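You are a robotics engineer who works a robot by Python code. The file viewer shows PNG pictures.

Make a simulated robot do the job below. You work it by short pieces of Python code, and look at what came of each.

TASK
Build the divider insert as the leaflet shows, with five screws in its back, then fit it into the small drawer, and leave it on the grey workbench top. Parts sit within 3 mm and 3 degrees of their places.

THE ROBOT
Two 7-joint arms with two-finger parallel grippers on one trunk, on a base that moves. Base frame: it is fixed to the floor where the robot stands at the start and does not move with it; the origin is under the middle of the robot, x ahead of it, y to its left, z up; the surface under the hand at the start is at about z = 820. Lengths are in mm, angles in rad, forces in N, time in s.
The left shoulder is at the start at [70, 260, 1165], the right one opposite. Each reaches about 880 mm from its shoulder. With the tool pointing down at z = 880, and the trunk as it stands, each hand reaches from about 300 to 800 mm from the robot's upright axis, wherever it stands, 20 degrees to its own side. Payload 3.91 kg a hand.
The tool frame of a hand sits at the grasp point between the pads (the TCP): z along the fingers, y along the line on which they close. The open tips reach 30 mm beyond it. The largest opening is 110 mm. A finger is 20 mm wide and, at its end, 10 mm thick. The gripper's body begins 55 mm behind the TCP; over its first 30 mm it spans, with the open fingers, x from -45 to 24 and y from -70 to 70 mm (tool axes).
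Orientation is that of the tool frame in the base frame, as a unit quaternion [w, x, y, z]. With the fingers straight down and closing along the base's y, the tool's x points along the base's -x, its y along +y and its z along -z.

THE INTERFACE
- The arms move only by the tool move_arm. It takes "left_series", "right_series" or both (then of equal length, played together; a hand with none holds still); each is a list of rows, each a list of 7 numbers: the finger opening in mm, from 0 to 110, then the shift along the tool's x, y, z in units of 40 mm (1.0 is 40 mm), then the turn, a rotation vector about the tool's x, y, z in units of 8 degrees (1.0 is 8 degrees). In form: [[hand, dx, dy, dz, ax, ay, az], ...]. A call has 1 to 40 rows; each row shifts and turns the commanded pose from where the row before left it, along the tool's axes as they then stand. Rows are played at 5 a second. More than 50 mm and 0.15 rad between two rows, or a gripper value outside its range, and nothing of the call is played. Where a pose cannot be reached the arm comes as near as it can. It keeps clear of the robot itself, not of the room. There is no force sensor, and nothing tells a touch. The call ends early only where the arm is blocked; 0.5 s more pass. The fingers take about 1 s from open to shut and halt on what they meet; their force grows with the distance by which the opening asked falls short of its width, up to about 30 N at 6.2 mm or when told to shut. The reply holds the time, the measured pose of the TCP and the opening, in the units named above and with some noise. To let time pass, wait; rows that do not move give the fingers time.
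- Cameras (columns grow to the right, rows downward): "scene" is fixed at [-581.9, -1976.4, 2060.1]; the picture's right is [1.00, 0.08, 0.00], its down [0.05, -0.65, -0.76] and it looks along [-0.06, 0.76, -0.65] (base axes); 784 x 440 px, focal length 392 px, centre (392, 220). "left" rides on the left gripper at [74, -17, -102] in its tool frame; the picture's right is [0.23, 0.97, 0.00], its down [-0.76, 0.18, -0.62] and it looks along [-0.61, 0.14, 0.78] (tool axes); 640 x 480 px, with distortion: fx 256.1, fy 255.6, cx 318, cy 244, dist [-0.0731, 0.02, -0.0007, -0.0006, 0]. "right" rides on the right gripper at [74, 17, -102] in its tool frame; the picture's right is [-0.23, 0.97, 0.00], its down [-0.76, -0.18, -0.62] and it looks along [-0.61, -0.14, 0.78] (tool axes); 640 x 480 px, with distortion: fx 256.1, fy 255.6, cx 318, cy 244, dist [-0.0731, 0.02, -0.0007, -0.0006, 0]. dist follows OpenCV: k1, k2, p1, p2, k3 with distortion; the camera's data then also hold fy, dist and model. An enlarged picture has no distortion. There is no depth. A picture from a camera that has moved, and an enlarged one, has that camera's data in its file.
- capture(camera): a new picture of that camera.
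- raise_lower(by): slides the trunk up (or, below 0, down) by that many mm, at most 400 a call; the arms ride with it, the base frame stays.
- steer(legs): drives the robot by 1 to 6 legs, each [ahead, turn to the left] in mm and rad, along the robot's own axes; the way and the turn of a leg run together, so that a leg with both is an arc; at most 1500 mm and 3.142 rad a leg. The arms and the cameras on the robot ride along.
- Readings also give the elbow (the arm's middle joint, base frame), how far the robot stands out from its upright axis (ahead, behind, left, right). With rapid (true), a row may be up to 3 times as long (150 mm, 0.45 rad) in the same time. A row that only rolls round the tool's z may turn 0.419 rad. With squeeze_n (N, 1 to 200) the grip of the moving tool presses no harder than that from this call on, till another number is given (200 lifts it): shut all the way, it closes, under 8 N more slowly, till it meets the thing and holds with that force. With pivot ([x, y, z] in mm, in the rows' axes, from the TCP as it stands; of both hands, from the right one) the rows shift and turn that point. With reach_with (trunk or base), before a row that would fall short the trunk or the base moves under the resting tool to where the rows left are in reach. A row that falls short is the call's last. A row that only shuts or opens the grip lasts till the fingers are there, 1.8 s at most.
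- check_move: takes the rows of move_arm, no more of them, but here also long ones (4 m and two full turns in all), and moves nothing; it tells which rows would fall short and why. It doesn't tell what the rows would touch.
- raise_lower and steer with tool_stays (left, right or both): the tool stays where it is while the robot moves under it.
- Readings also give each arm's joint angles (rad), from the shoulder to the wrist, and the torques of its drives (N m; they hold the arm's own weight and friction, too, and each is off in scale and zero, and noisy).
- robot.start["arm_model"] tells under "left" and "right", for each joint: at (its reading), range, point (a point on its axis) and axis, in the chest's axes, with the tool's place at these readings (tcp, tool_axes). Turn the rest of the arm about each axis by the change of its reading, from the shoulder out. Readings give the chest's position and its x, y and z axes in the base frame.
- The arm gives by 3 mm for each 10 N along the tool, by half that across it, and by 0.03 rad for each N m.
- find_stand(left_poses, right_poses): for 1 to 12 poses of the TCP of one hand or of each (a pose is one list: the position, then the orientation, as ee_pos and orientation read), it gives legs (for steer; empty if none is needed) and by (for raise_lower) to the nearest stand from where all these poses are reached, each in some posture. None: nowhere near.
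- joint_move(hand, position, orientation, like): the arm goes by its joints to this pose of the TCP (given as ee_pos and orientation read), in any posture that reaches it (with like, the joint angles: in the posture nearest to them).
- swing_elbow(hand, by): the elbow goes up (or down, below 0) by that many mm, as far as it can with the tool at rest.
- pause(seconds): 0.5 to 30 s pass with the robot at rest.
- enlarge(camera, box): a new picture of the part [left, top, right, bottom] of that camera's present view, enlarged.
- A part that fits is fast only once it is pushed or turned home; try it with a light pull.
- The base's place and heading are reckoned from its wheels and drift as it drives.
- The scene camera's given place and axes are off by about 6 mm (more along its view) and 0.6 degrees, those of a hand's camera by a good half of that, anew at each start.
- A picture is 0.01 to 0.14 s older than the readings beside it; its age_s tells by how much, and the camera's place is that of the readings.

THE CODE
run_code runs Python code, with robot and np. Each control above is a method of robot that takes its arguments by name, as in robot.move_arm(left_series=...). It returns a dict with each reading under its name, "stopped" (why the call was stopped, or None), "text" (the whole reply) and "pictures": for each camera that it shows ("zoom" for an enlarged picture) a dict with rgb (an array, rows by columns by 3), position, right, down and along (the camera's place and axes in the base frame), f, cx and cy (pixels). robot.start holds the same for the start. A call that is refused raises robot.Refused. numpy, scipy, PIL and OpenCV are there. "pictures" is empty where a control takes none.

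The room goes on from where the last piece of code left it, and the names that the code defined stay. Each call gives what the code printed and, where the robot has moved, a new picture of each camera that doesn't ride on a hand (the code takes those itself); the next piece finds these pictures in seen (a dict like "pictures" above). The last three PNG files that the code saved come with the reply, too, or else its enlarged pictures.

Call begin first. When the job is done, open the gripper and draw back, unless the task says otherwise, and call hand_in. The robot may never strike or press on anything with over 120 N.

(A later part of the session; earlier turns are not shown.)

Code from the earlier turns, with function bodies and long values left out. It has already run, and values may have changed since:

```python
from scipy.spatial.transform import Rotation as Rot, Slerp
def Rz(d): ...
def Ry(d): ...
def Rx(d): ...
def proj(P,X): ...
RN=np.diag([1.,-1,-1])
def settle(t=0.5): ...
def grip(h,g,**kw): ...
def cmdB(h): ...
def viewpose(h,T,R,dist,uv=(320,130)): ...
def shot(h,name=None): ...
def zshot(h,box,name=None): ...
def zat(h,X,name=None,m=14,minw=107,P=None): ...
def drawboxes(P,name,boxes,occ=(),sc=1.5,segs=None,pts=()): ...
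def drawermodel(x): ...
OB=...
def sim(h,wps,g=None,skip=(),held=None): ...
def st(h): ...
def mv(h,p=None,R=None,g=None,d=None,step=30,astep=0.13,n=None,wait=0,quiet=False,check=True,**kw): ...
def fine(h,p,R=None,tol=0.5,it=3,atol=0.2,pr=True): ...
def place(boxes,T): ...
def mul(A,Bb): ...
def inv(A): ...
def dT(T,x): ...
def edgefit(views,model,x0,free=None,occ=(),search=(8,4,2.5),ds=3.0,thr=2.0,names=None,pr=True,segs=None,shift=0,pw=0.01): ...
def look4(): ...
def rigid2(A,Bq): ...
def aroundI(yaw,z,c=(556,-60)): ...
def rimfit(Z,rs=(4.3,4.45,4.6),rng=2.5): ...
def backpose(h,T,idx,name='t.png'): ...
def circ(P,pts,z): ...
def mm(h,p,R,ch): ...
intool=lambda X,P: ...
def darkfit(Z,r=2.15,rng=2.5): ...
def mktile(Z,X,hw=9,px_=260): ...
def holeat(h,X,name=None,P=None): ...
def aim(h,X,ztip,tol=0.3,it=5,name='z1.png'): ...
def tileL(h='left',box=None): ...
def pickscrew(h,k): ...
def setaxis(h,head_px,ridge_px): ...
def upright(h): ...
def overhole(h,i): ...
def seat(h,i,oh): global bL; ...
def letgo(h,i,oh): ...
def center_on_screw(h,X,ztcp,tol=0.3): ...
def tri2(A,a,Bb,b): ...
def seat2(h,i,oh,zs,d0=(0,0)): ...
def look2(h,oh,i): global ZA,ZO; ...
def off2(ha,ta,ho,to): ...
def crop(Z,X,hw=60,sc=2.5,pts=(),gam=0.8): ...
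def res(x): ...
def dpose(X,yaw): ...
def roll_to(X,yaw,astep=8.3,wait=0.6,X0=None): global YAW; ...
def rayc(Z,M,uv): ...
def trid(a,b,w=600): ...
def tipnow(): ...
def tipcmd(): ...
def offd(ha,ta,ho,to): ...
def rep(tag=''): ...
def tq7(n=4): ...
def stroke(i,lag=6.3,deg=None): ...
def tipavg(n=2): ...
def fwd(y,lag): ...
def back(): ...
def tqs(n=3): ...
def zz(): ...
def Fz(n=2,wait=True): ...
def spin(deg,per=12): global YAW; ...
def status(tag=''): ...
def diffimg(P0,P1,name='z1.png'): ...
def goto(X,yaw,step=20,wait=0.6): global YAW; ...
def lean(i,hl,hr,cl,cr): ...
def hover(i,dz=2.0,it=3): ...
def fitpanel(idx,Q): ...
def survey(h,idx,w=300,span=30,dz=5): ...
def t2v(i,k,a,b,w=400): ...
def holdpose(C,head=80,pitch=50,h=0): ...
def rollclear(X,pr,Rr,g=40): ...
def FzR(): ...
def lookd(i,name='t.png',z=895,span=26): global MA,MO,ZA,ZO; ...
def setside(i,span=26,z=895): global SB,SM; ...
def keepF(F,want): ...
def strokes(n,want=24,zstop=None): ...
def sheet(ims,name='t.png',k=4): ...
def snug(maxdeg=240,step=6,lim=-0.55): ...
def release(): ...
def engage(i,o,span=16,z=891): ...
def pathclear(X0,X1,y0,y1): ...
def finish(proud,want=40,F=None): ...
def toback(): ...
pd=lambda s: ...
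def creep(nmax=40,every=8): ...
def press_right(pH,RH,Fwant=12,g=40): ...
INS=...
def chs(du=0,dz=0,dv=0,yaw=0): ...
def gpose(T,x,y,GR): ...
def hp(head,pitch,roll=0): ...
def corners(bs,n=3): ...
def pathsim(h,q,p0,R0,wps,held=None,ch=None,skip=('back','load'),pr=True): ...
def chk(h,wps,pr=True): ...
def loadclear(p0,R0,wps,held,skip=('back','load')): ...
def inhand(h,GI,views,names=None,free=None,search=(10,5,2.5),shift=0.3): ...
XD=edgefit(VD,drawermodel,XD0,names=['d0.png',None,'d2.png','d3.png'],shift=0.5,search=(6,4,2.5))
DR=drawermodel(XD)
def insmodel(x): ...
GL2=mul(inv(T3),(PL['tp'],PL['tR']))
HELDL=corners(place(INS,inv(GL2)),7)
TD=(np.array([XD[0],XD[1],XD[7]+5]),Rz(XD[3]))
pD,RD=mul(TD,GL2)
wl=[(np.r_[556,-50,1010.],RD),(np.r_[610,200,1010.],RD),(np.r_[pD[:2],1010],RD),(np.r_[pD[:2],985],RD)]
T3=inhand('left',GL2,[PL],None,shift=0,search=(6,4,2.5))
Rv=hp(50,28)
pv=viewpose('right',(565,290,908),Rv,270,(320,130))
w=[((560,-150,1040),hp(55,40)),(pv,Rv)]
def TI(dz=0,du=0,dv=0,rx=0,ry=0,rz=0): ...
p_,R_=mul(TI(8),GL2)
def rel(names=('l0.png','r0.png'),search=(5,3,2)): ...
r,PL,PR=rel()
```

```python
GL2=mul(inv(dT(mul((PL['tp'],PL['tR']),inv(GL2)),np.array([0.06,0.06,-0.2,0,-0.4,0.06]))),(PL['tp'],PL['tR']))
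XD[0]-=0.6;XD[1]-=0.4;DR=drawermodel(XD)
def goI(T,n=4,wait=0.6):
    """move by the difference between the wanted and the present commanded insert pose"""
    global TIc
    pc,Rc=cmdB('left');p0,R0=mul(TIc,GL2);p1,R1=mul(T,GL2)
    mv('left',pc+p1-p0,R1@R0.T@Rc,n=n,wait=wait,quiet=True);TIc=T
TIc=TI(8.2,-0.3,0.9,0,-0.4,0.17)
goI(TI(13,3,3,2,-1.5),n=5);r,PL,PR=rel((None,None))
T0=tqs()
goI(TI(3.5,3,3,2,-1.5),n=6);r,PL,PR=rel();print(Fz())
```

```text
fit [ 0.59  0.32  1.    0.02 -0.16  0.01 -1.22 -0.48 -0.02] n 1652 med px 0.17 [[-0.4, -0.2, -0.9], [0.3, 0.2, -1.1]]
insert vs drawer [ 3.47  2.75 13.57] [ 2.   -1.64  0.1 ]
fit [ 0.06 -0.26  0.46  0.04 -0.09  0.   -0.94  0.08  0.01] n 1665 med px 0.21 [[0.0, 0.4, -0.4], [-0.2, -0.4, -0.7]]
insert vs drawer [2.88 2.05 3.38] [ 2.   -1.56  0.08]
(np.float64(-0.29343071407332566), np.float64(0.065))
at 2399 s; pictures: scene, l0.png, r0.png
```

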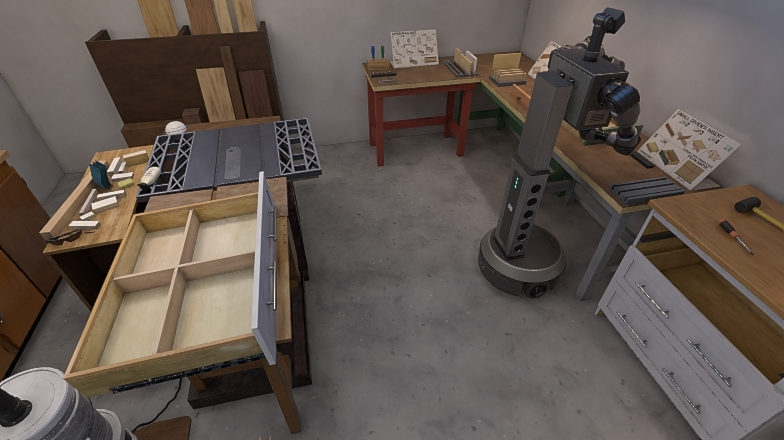

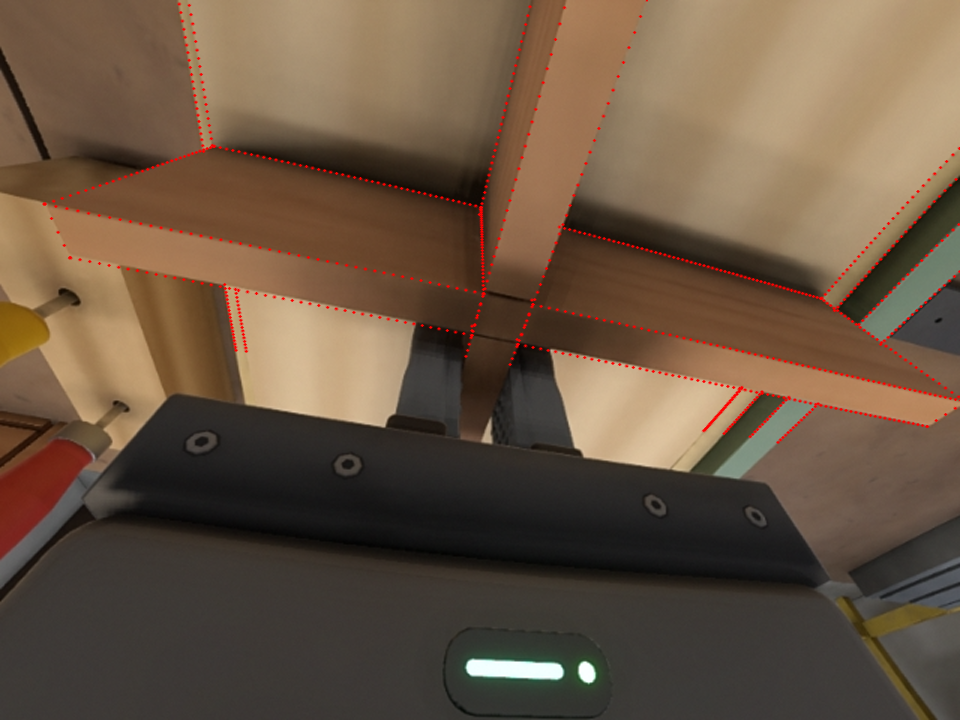

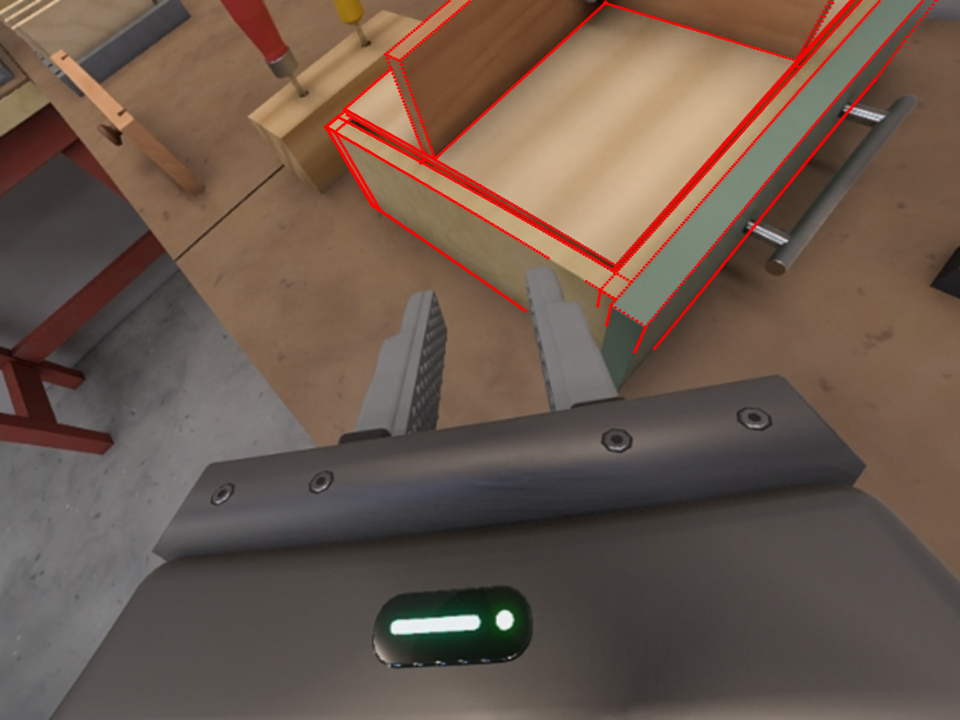

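```python
TIc=TI(3.4,2.9,2.05,2,-1.55,0.08)
goI(TI(3.0,-0.8,-0.8,2,-1.55,0.0),n=4);r,PL,PR=rel((None,None));print(Fz())
Z=zat('right',np.array([575,200,908.]),'z0.png',m=30)
```

```text
fit [-0.27 -0.08 -0.24  0.03 -0.1   0.02 -0.79 -0.26 -0.01] n 1678 med px 0.26 [[0.4, 0.2, 0.2], [-0.5, -0.2, -0.5]]
insert vs drawer [-0.52 -0.19  2.23] [ 2.12 -1.46 -0.1 ]
(np.float64(0.2460970845705136), np.float64(-0.075))
at 2401 s; pictures: scene, z0.png
```

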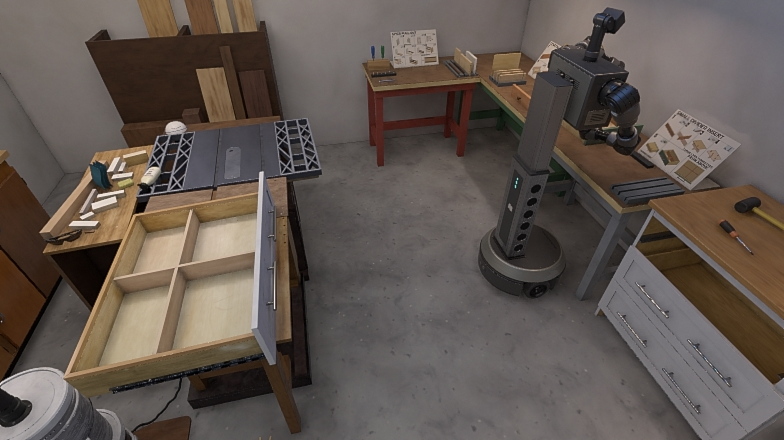

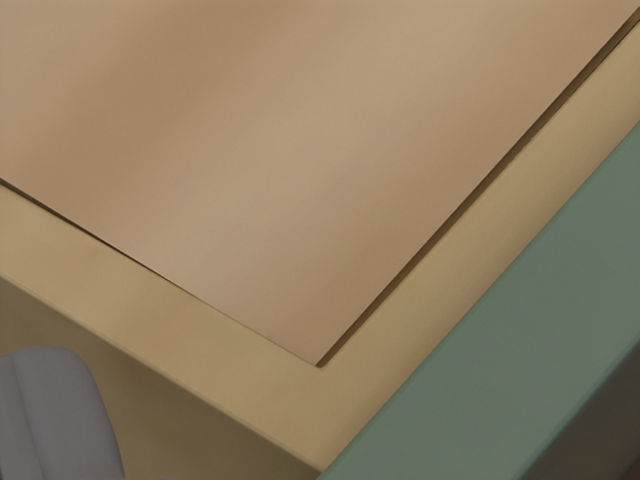

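```python
TIc=TI(2.3,-0.5,0.2,2.1,-1.46,-0.1)
goI(TI(2.3,-0.5,-0.9,2.1,-1.46,-0.05),n=1)
Z=zat('right',np.array([575,200,908.]),'z0.png',m=30)
for dz in (-1.5,-5,-9,-13):
    goI(TI(dz,-0.5,-0.9,2.1,-1.46,-0.05),n=3);r,PL,PR=rel(('l0.png','r0.png'));f=Fz()[0];print(dz,'F',round(f,1))
    if abs(f)>4 or r[0][2]-dz>2: break
```

```text
fit [-0.4  -0.33  0.77 -0.01 -0.09  0.05 -0.72 -0.35 -0.06] n 1552 med px 0.32 [[0.5, 0.3, -0.7], [-0.6, -0.4, -0.4]]
insert vs drawer [-0.5  -0.81 -1.46] [ 2.11 -1.4  -0.2 ]
-1.5 F -0.7
fit [ 0.19 -0.23  0.39 -0.01 -0.03  0.04 -1.2  -0.26 -0.02] n 1486 med px 0.22 [[-0.1, 0.2, -0.3], [-0.1, -0.3, -0.5]]
insert vs drawer [-0.4  -1.07 -4.81] [ 2.18 -1.36 -0.14]
-5 F -0.9
fit [-0.29 -0.16 -0.22 -0.   -0.03  0.04 -0.68 -0.25 -0.02] n 1507 med px 0.19 [[0.4, 0.2, 0.3], [-0.5, -0.2, -0.4]]
insert vs drawer [-0.61 -0.79 -8.75] [ 2.02 -1.4  -0.11]
-9 F 3.2
fit [ 0.07  0.06 -0.14  0.02 -0.03  0.04 -0.98 -0.5  -0.01] n 1552 med px 0.21 [[0.0, 0.0, 0.3], [-0.2, -0.1, -0.3]]
insert vs drawer [ -0.39  -0.21 -12.01] [ 2.18 -1.33 -0.16]
-13 F -0.3
at 2412 s; pictures: scene, z0.png, l0.png, r0.png
```

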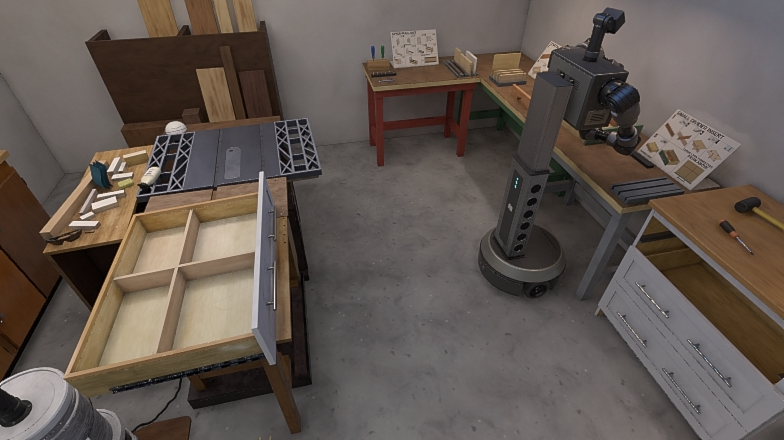

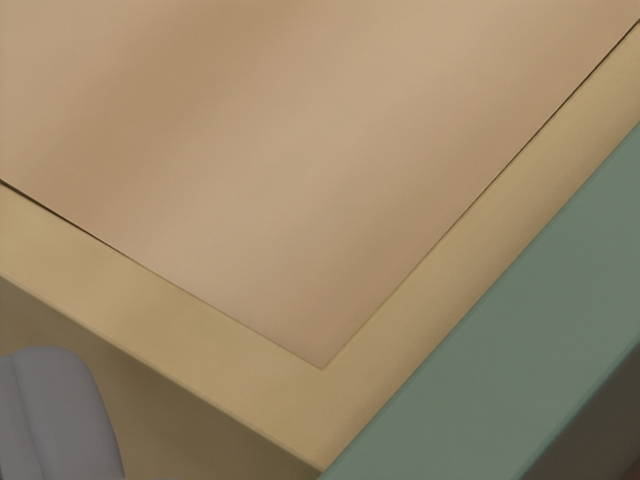

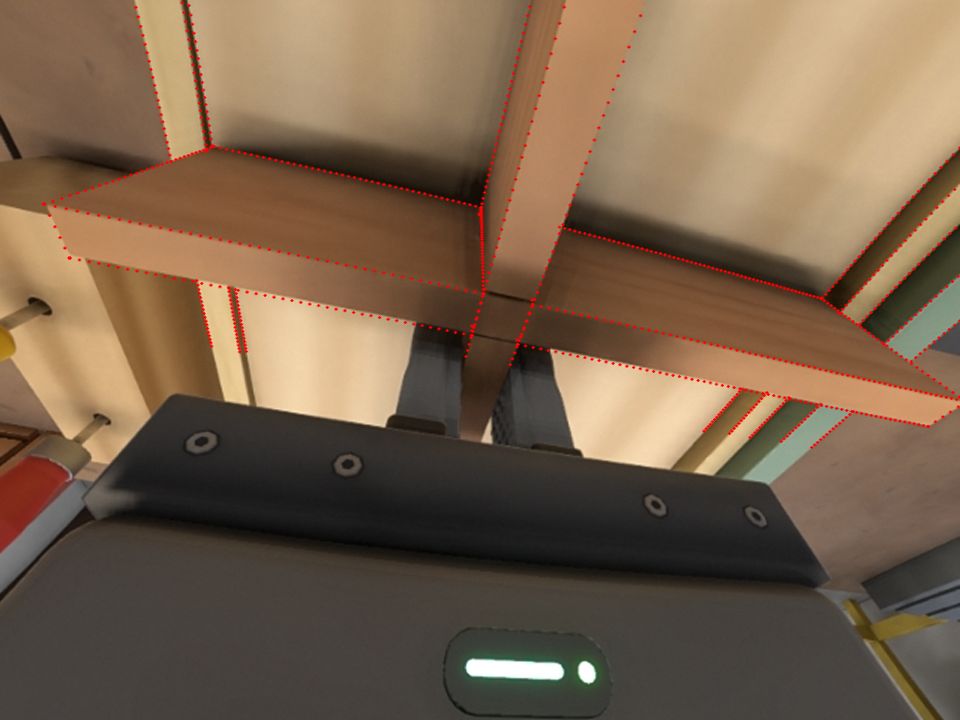

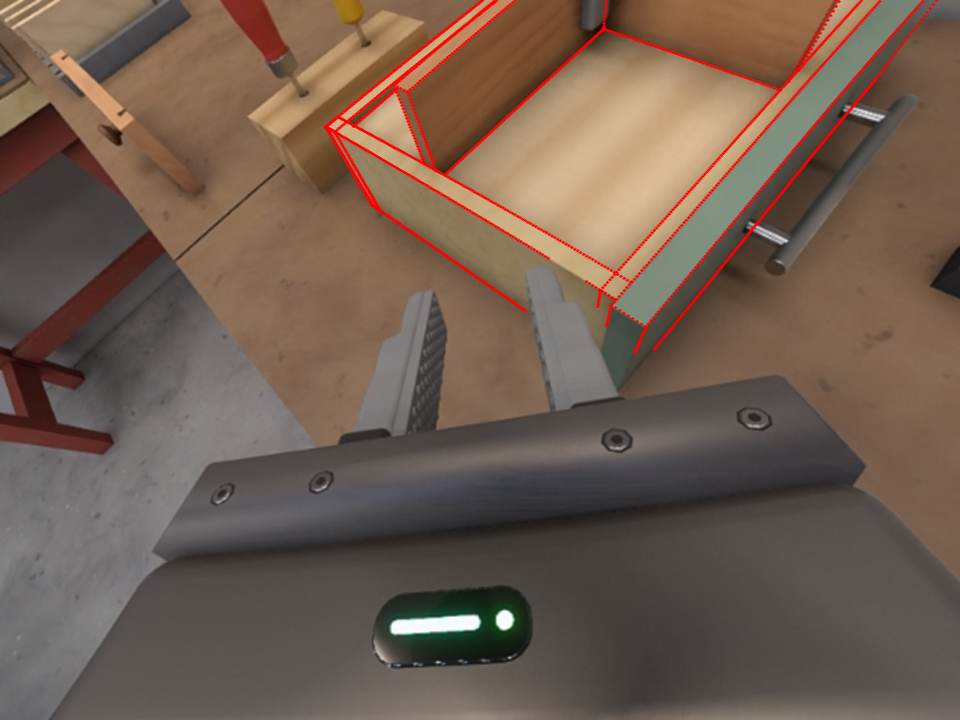

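```python
TIc=TI(-12.3,-0.45,-0.5,2.15,-1.35,-0.13)
for dz in (-18,-30,-50,-70):
    goI(TI(dz,-0.1,0,0,0,-0.05),n=6);r,PL,PR=rel(('l0.png','r0.png'));f=Fz()[0];print(dz,'F',round(f,1))
    if abs(f)>8 or r[0][2]-dz>2.5: break
st('left')
```

```text
fit [-0.02 -0.16  0.06  0.   -0.04  0.04 -0.84 -0.27 -0.02] n 1537 med px 0.19 [[0.1, 0.2, 0.1], [-0.2, -0.3, -0.4]]
insert vs drawer [ -0.01  -1.15 -18.3 ] [-0.08 -0.17 -0.07]
-18 F -1.0
fit [-0.24 -0.11 -0.58  0.02  0.01  0.02 -0.75 -0.27 -0.01] n 1559 med px 0.17 [[0.3, 0.2, 0.7], [-0.4, -0.2, -0.4]]
insert vs drawer [ -0.6   -1.06 -30.32] [-0.13 -0.15 -0.08]
-30 F 4.0
fit [-0.12  0.26  0.25  0.01  0.    0.02 -0.8  -0.52  0.  ] n 1661 med px 0.18 [[0.2, -0.2, -0.2], [-0.3, 0.1, -0.5]]
insert vs drawer [ -0.61  -0.98 -49.82] [-0.12 -0.12 -0.12]
-50 F 3.6
fit [-0.09 -0.18  0.24  0.03  0.04  0.   -0.88 -0.29 -0.03] n 1709 med px 0.21 [[0.1, 0.2, -0.2], [-0.3, -0.3, -0.3]]
insert vs drawer [ -1.01  -0.89 -69.47] [-0.09 -0.11 -0.07]
-70 F 2.9
L B [728.7 337.8 889.6] x [ 1.    0.   -0.01] z [-0.008 -0.003 -1.   ] w 11.8 err [ 1.  -1.3 -0.2] [-0.2   0.   -0.06] q [ 1.41  0.58 -2.15  1.06 -0.92  0.19 -0.99]
at 2425 s; pictures: scene, l0.png, r0.png
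```

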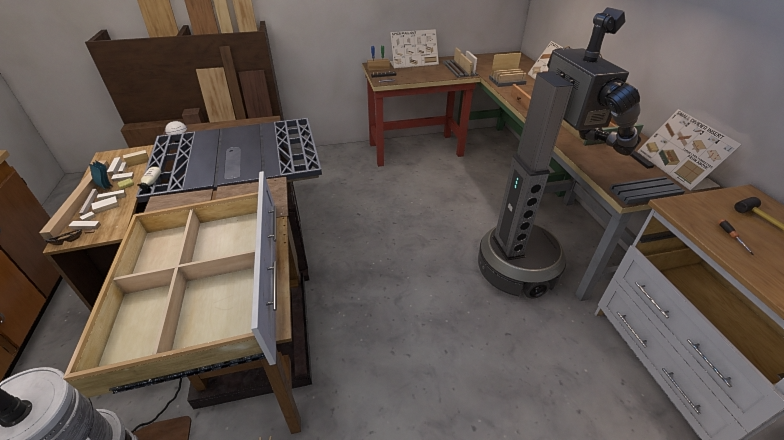

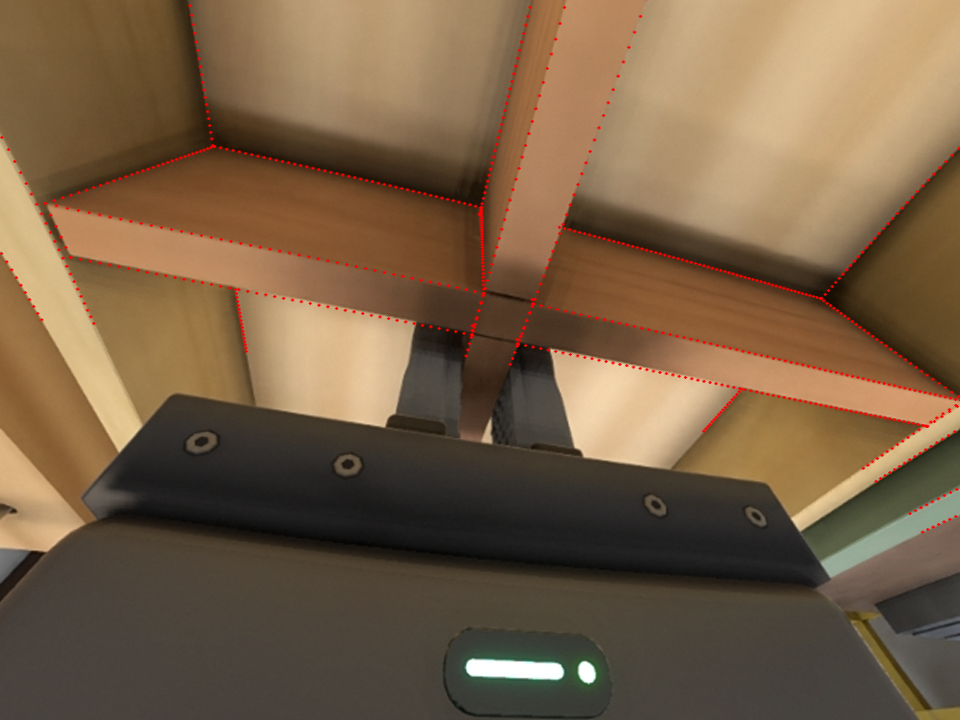

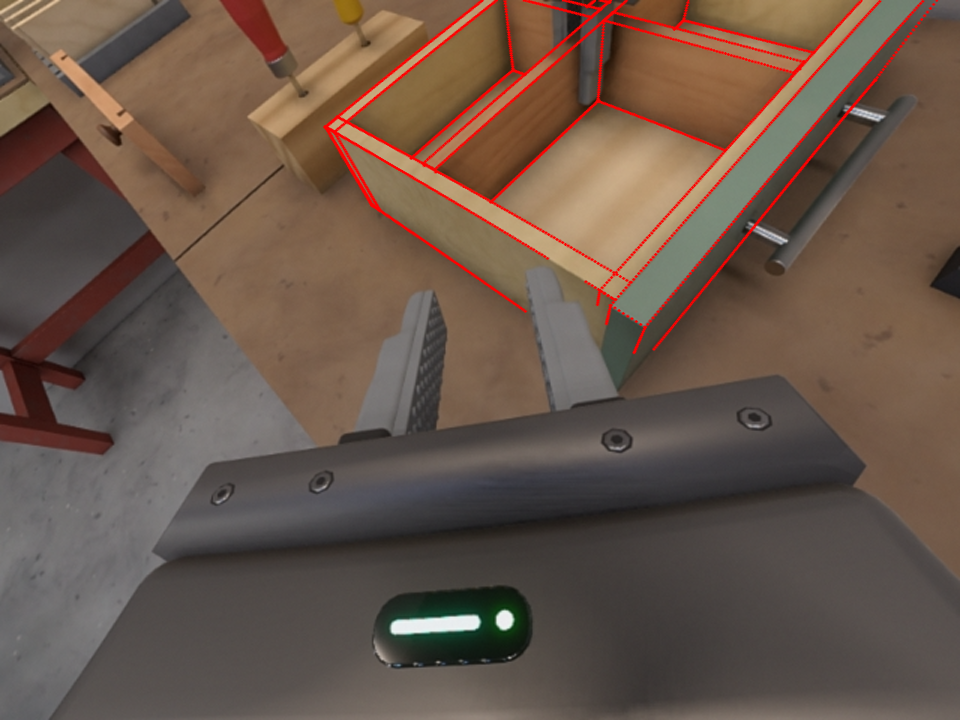

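```python
for dz in (-73,-75,-77,-79,-81,-83):
    goI(TI(dz,0.4,0.5,0,0,-0.02),n=2);r,PL,PR=rel((None,None));f=Fz()[0];print(dz,'F',round(f,1),'tool z',PL['tp'][2].round(2))
    if abs(f)>20: break
st('left');r,PL,PR=rel()
```

```text
fit [-0.16 -0.43  0.67  0.01  0.08  0.01 -0.79 -0.09 -0.04] n 1712 med px 0.2 [[0.2, 0.5, -0.6], [-0.3, -0.5, -0.5]]
insert vs drawer [ -0.95  -0.37 -71.96] [-0.01 -0.08 -0.11]
-73 F 0.1 tool z 886.04
fit [-0.38  0.01  0.42  0.01  0.06  0.01 -0.6  -0.49 -0.04] n 1708 med px 0.21 [[0.4, 0.0, -0.4], [-0.5, -0.1, -0.5]]
insert vs drawer [  0.01   0.11 -74.46] [-0.12 -0.06 -0.15]
-75 F 0.2 tool z 883.73
fit [ 0.08 -0.12 -0.06  0.    0.07  0.01 -1.02 -0.35 -0.03] n 1703 med px 0.19 [[-0.1, 0.1, 0.1], [-0.1, -0.2, -0.5]]
insert vs drawer [ -0.6   -0.57 -76.5 ] [-0.01 -0.05 -0.13]
-77 F 0.6 tool z 882.22
fit [-0.31  0.07  0.09  0.02  0.05  0.01 -0.71 -0.44 -0.  ] n 1692 med px 0.2 [[0.3, -0.0, -0.1], [-0.4, -0.0, -0.5]]
insert vs drawer [ -0.75  -0.58 -77.95] [-0.05 -0.02 -0.15]
-79 F 2.7 tool z 880.59
fit [-0.2   0.04 -0.01  0.01  0.07  0.   -0.8  -0.46 -0.05] n 1705 med px 0.21 [[0.2, 0.0, -0.0], [-0.3, -0.1, -0.3]]
insert vs drawer [ -0.63  -0.13 -78.12] [ 0.03  0.   -0.14]
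-81 F 10.8 tool z 880.56
fit [-0.92  0.22  0.21 -0.01  0.27 -0.01 -0.91 -0.19  0.03] n 1704 med px 0.2 [[0.8, -0.2, -0.2], [-1.0, 0.2, 0.2]]
insert vs drawer [ -1.19  -0.21 -78.1 ] [ 0.05 -0.02 -0.2 ]
-83 F 12.1 tool z 880.4
L B [728.7 338.  879.9] x [ 1.    0.   -0.01] z [-0.006  0.003 -1.   ] w 11.8 err [ 0.4 -1.7  3.1] [ 0.13 -0.16 -0.09] q [ 1.39  0.57 -2.15  1.02 -0.91  0.2  -1.  ]
fit [-0.88  0.18  0.18  0.02  0.35  0.   -0.89 -0.26  0.03] n 1703 med px 0.2 [[0.7, -0.2, -0.1], [-0.9, 0.1, -0.0]]
insert vs drawer [ -1.08  -0.2  -78.12] [ 0.04 -0.01 -0.18]
at 2438 s; pictures: scene, l0.png, r0.png
```

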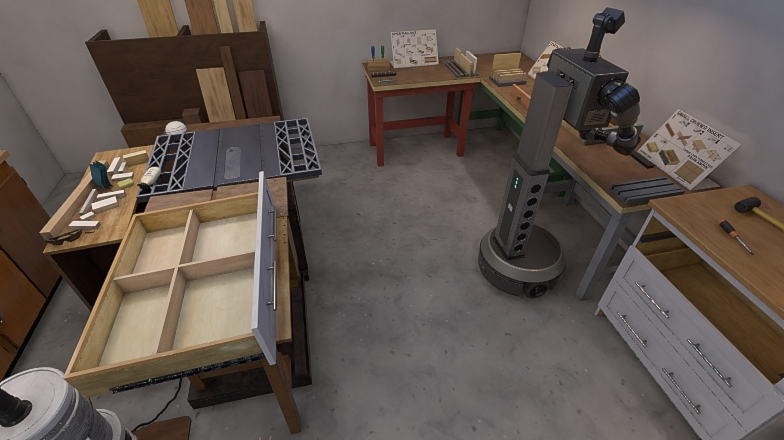

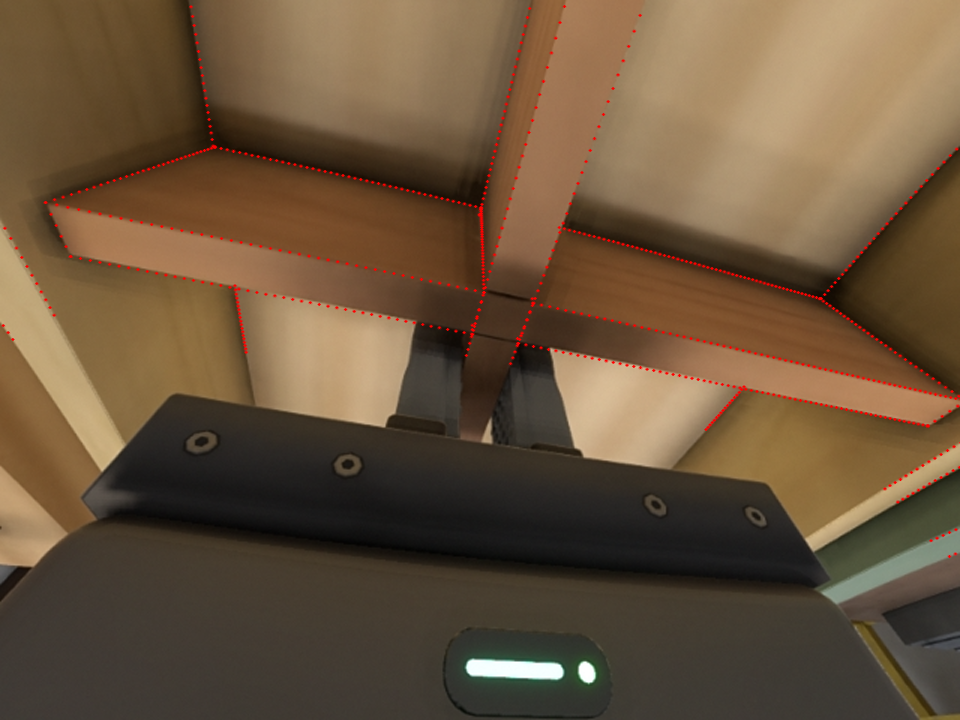

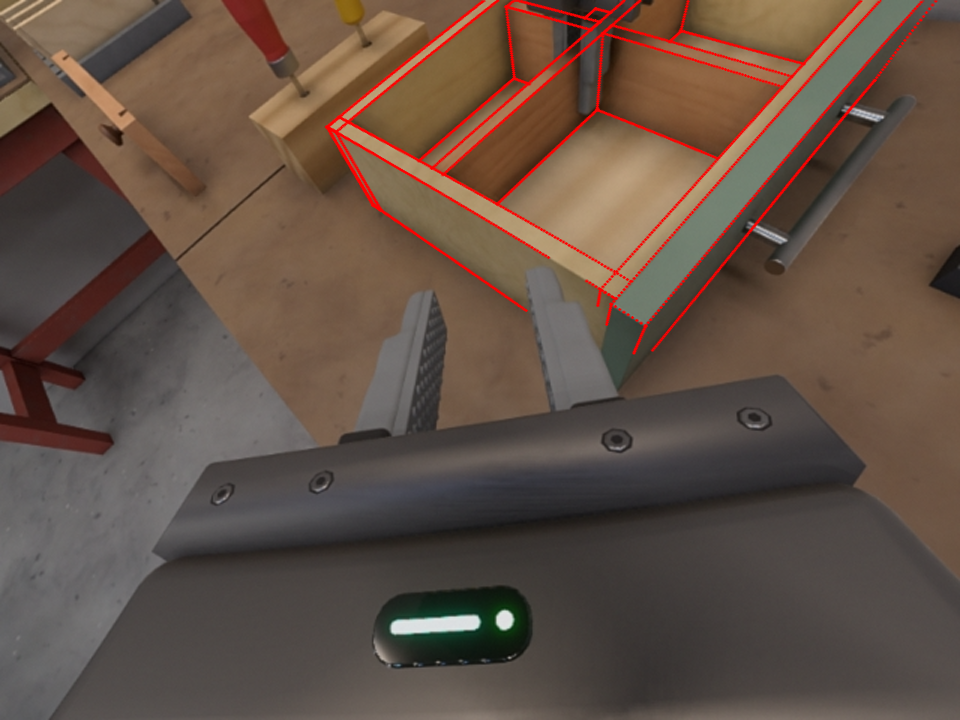

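```python
for dz in (-85.5,-88):
    goI(TI(dz,0.4,0.5,0,0,-0.02),n=2);r,PL,PR=rel((None,None));f=Fz()[0];print(dz,'F',round(f,1),'tool z',PL['tp'][2].round(2))
    if abs(f)>24: break
for dz in (-79,-77,-75.5):
    goI(TI(dz,0.4,0.5,0,0,-0.02),n=3);r,PL,PR=rel((None,None));f=Fz()[0];print(dz,'F',round(f,1),'tool z',PL['tp'][2].round(2))
    if f<-9: break
```

```text
fit [-0.73  0.21  0.26  0.01  0.38 -0.   -0.96 -0.41  0.02] n 1711 med px 0.2 [[0.5, -0.2, -0.1], [-0.7, 0.1, -0.1]]
insert vs drawer [ -0.97  -0.16 -78.14] [ 0.03 -0.01 -0.2 ]
-85.5 F 16.3 tool z 880.3
fit [-0.33  0.03  0.07 -0.01  0.4  -0.01 -0.93  0.05  0.02] n 1722 med px 0.2 [[0.1, -0.0, 0.2], [-0.2, 0.0, 0.7]]
insert vs drawer [ -0.76  -0.22 -78.11] [ 0.04  0.02 -0.13]
-88 F 23.3 tool z 880.53
fit [-0.19 -0.15  0.01  0.04  0.4   0.02 -0.84 -0.14  0.03] n 1708 med px 0.2 [[-0.1, 0.2, 0.3], [-0.1, -0.2, 0.8]]
insert vs drawer [ -0.48  -0.27 -78.12] [ 0.04 -0.02 -0.13]
-79 F 5.6 tool z 880.56
fit [-0.41 -0.02  1.39  0.04  0.36  0.02 -0.69 -0.33  0.01] n 1718 med px 0.21 [[0.2, 0.1, -1.1], [-0.3, -0.1, 0.7]]
insert vs drawer [ -0.61  -0.63 -76.14] [-0.06 -0.04 -0.17]
-77 F 2.3 tool z 881.12
fit [-0.02 -0.28  0.46  0.02  0.37  0.02 -1.05 -0.06  0.02] n 1696 med px 0.2 [[-0.2, 0.3, -0.1], [0.0, -0.3, 0.7]]
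insert vs drawer [ -0.64  -0.93 -75.05] [-0.    0.25 -0.12]
-75.5 F -0.9 tool z 883.15
at 2450 s; pictures: scene
```

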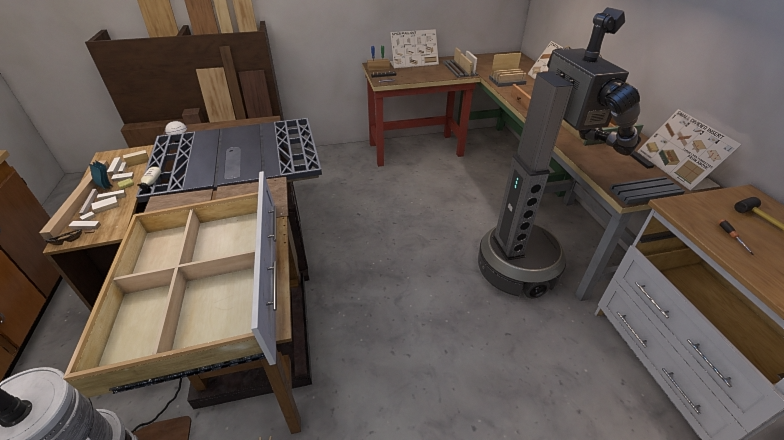

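```python
goI(TI(-81,0.8,0.9,0,0,0.05),n=4);r,PL,PR=rel((None,None));print(Fz()[0])
goI(TI(-79.5,0.8,0.9,0,0,0.05),n=1)
grip('left',34);settle(0.8);st('left')
mv('left',d=(0,0,40),step=10);mv('left',d=(0,0,90),step=20,wait=0.5)
VF=[shot('left')]
mv('left',(645,322,1085),Ry(-42)@RN,g=100,wait=0.6);VF.append(shot('left'));VF.append(shot('right'))
def modF(x):
    xd=XD.copy();xd[[0,1,3,2]]+=x[6:10];return place(INS,dT(TI(-78),x[:6]))+drawermodel(xd)
x=edgefit(VF,modF,np.zeros(10),names=['f0.png','f1.png','f2.png'],shift=0.4,search=(5,3,2))
Ti=dT(TI(-78),x[:6]);Td=(np.array([XD[0]+x[6],XD[1]+x[7],XD[2]+x[9]+5]),Rz(XD[3]+x[8]));r=mul(inv(Td),Ti)
print('insert vs drawer',r[0].round(2),Rot.from_matrix(r[1]).as_rotvec(degrees=True).round(2))
```

```text
fit [-0.48  0.01  0.29  0.04  0.34 -0.   -0.6  -0.08  0.03] n 1715 med px 0.2 [[0.3, 0.0, -0.0], [-0.4, -0.1, 0.5]]
insert vs drawer [ -0.39  -0.14 -78.12] [ 0.02 -0.04 -0.3 ]
6.69216769950431
L B [728.9 339.4 880. ] x [ 1.    0.   -0.01] z [-0.008  0.001 -1.   ] w 33.6 err [ 0.2 -0.7 -0.3] [ 0.03 -0.03 -0.05] q [ 1.39  0.57 -2.15  1.02 -0.91  0.2  -1.  ]
L B [729.3 338.  918.7] x [ 1.    0.   -0.01] z [-0.008  0.001 -1.   ] w 33.6 err [ 0.7 -2.1 -1.6] [ 0.03 -0.03 -0.05] q [ 1.47  0.61 -2.13  1.12 -0.98  0.18 -0.98]
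L B [ 728.9  338.3 1009.5] x [ 1.    0.   -0.01] z [-0.006  0.001 -1.   ] w 33.6 err [ 0.3 -1.8 -0.8] [ 0.02 -0.14 -0.16] q [ 1.65  0.68 -2.12  1.29 -1.12  0.2  -0.93]
L B [ 646.7  321.9 1083.8] x [0.75 0.   0.67] z [ 0.666 -0.004 -0.746] w 99.5 err [ 1.7 -0.2 -1.2] [-0.27  0.22 -0.03] q [ 1.66  1.21 -2.01  2.24 -0.74 -0.76 -0.84]
fit [-0.83 -0.07 -0.53  0.12 -0.04 -0.13 -0.01  0.13 -0.04 -0.07] n 3686 med px 0.15 [[-0.1, 0.0, 0.1], [0.0, 0.6, -0.0], [0.1, -0.6, 0.6]]
insert vs drawer [ -0.81  -0.2  -78.46] [ 0.12 -0.04 -0.09]
at 2461 s; pictures: scene, f0.png, f1.png, f2.png
```

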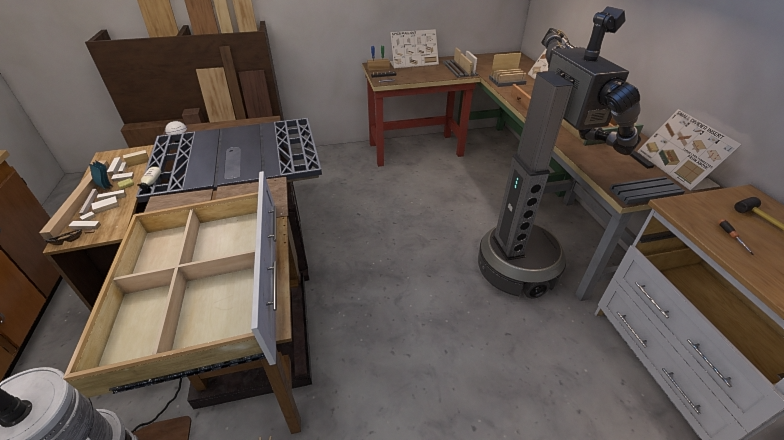

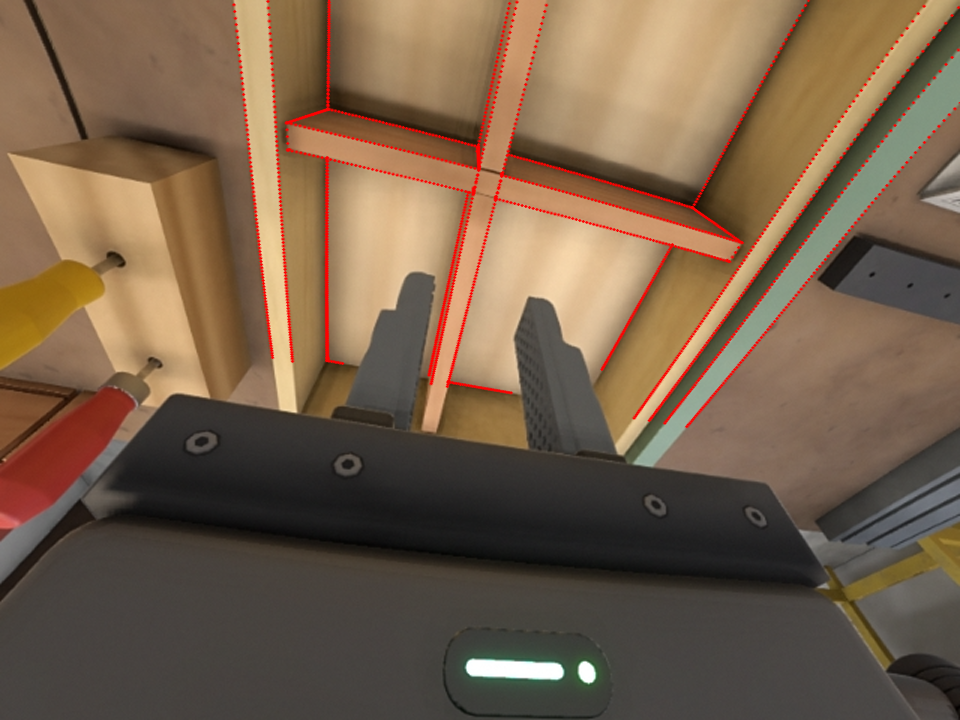

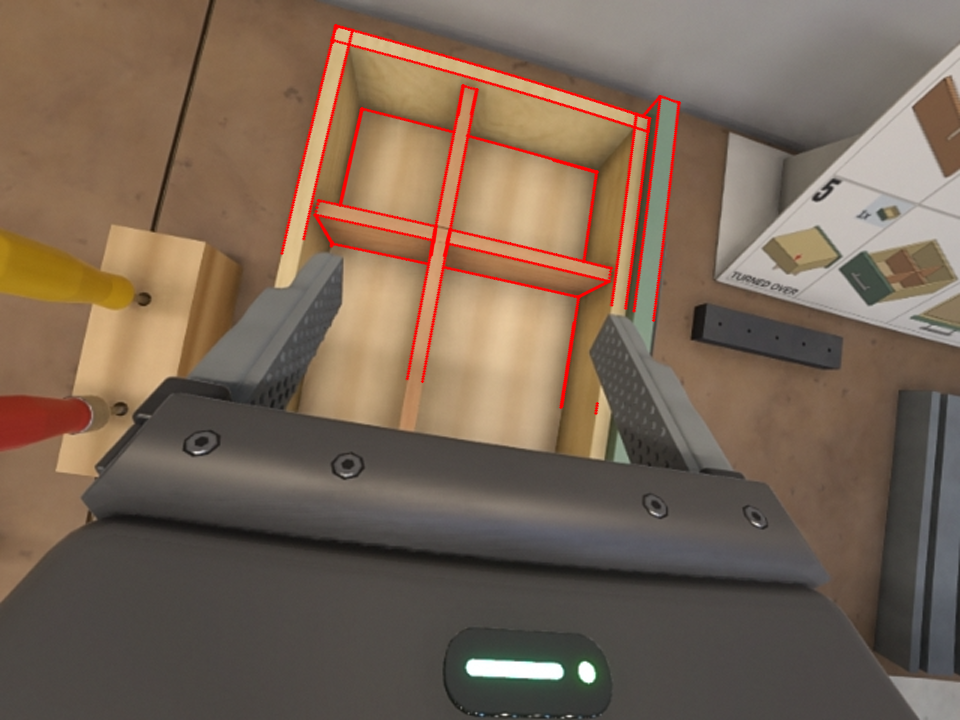

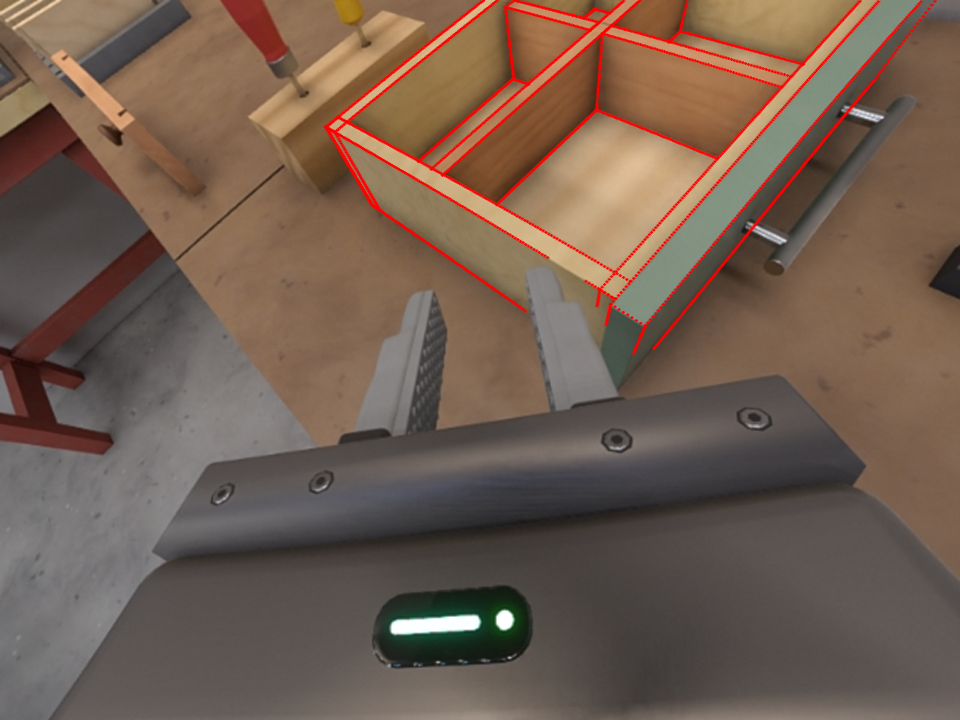

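```python
OB['load']=place(INS,Ti)
w=[((470,60,1020),hp(45,30)),((560,-150,1060),hp(10,20))];sim('right',w,g=100)
mv('right',*w[0],quiet=True);mv('right',*w[1],g=100)
w=[((600,300,1130),Ry(-42)@RN)];sim('left',w)
try: mv('left',*w[0],g=110)
except Exception as e: print(e)
settle(2)
PR=shot('right','r0.png');PL=shot('left','l0.png')
X=np.array([[811,18,820],[811,-400,820],[940,18,1100],[940,-400,1100.]]);uv=proj(PR,X);print(uv.round())
b=[max(0,int(uv[:,0].min())),max(0,int(uv[:,1].min())),min(640,int(uv[:,0].max())),min(480,int(uv[:,1].max()))]
Z=zshot('right',b,'z0.png')
```

```text
[ 470.   60. 1020.] hand (36.5, 'drawer') arm (162.3, 'table') load  other 170 q [ 0.85 -0.03 -2.18  2.06  1.37 -1.21 -2.9 ] e 0.053
[ 560. -150. 1060.] hand (126.7, 'drawer') arm (78.8, 'chest') load  other 225 q [ 0.64  0.54 -1.81  2.23  1.37 -0.83 -2.9 ] e 0.269
right hand would fall short: row 7 (row 7: the arm would meet the robot's body; short by 48.0 mm and 0.14 rad; another posture of the arm reaches the last pose; with reach_with the robot looks for a place from which the rows are in reach)
R B [ 562.7 -150.1 1058.3] x [0.34 0.07 0.94] z [ 0.924  0.162 -0.346] w 100.4 err [ 2.7 -0.1 -1.7] [-0.43  0.19  0.1 ] q [ 1.09  0.35 -1.89  2.35 -0.72 -1.99 -0.69]
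[ 600.  300. 1130.] hand (160.9, 'drivers') arm (251.8, 'drivers') load  other 328 q [ 2.13  1.11 -2.47  2.41 -0.76 -0.75 -0.58] e 0.046
every row is in reach
L B [ 599.2  297.8 1129.8] x [ 0.74 -0.    0.67] z [ 0.669 -0.001 -0.743] w 109.8 err [-0.8 -2.2 -0.2] [-0.05 -0.03 -0.07] q [ 1.89  1.17 -2.09  2.48 -1.04 -0.78 -0.44]
[[ 272.  191.]
 [ 517.  175.]
 [ 215.  -26.]
 [ 653. -199.]]
at 2470 s; pictures: scene, r0.png, l0.png, z0.png
```

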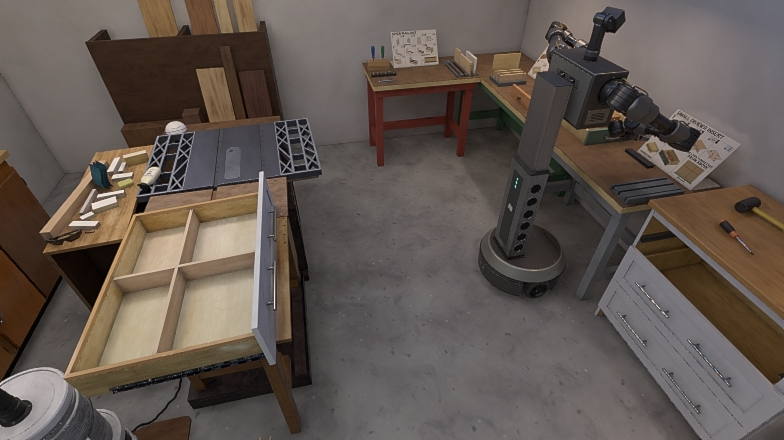

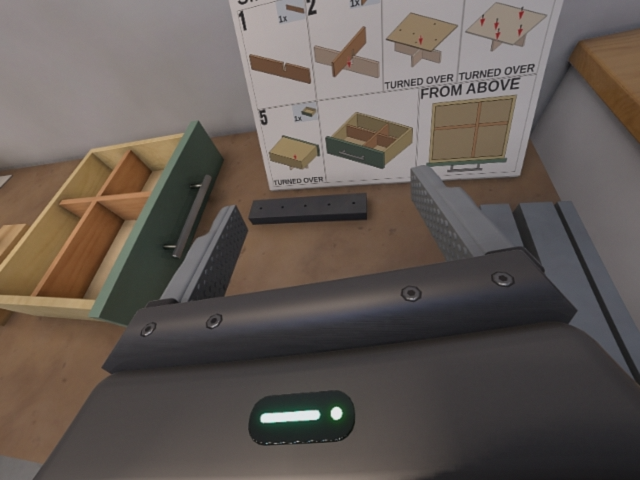

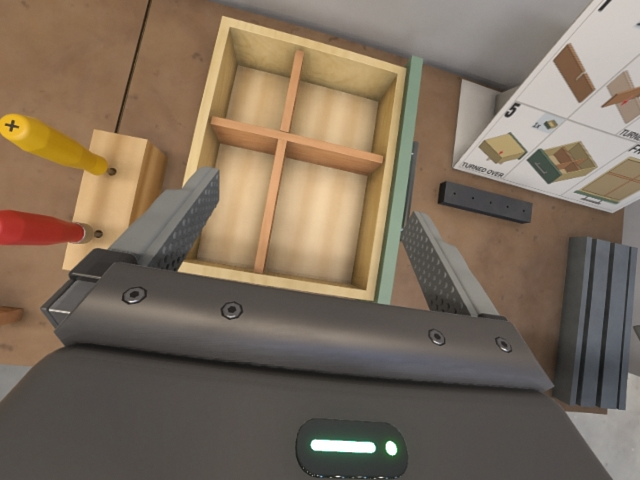

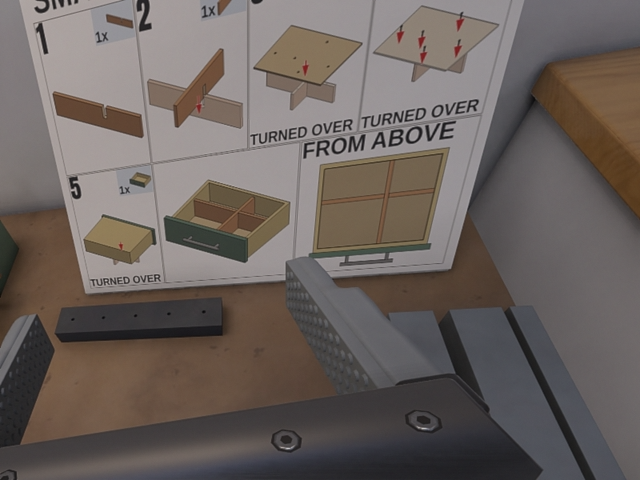

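Request:
hand_in()

```text
Handed in.
```

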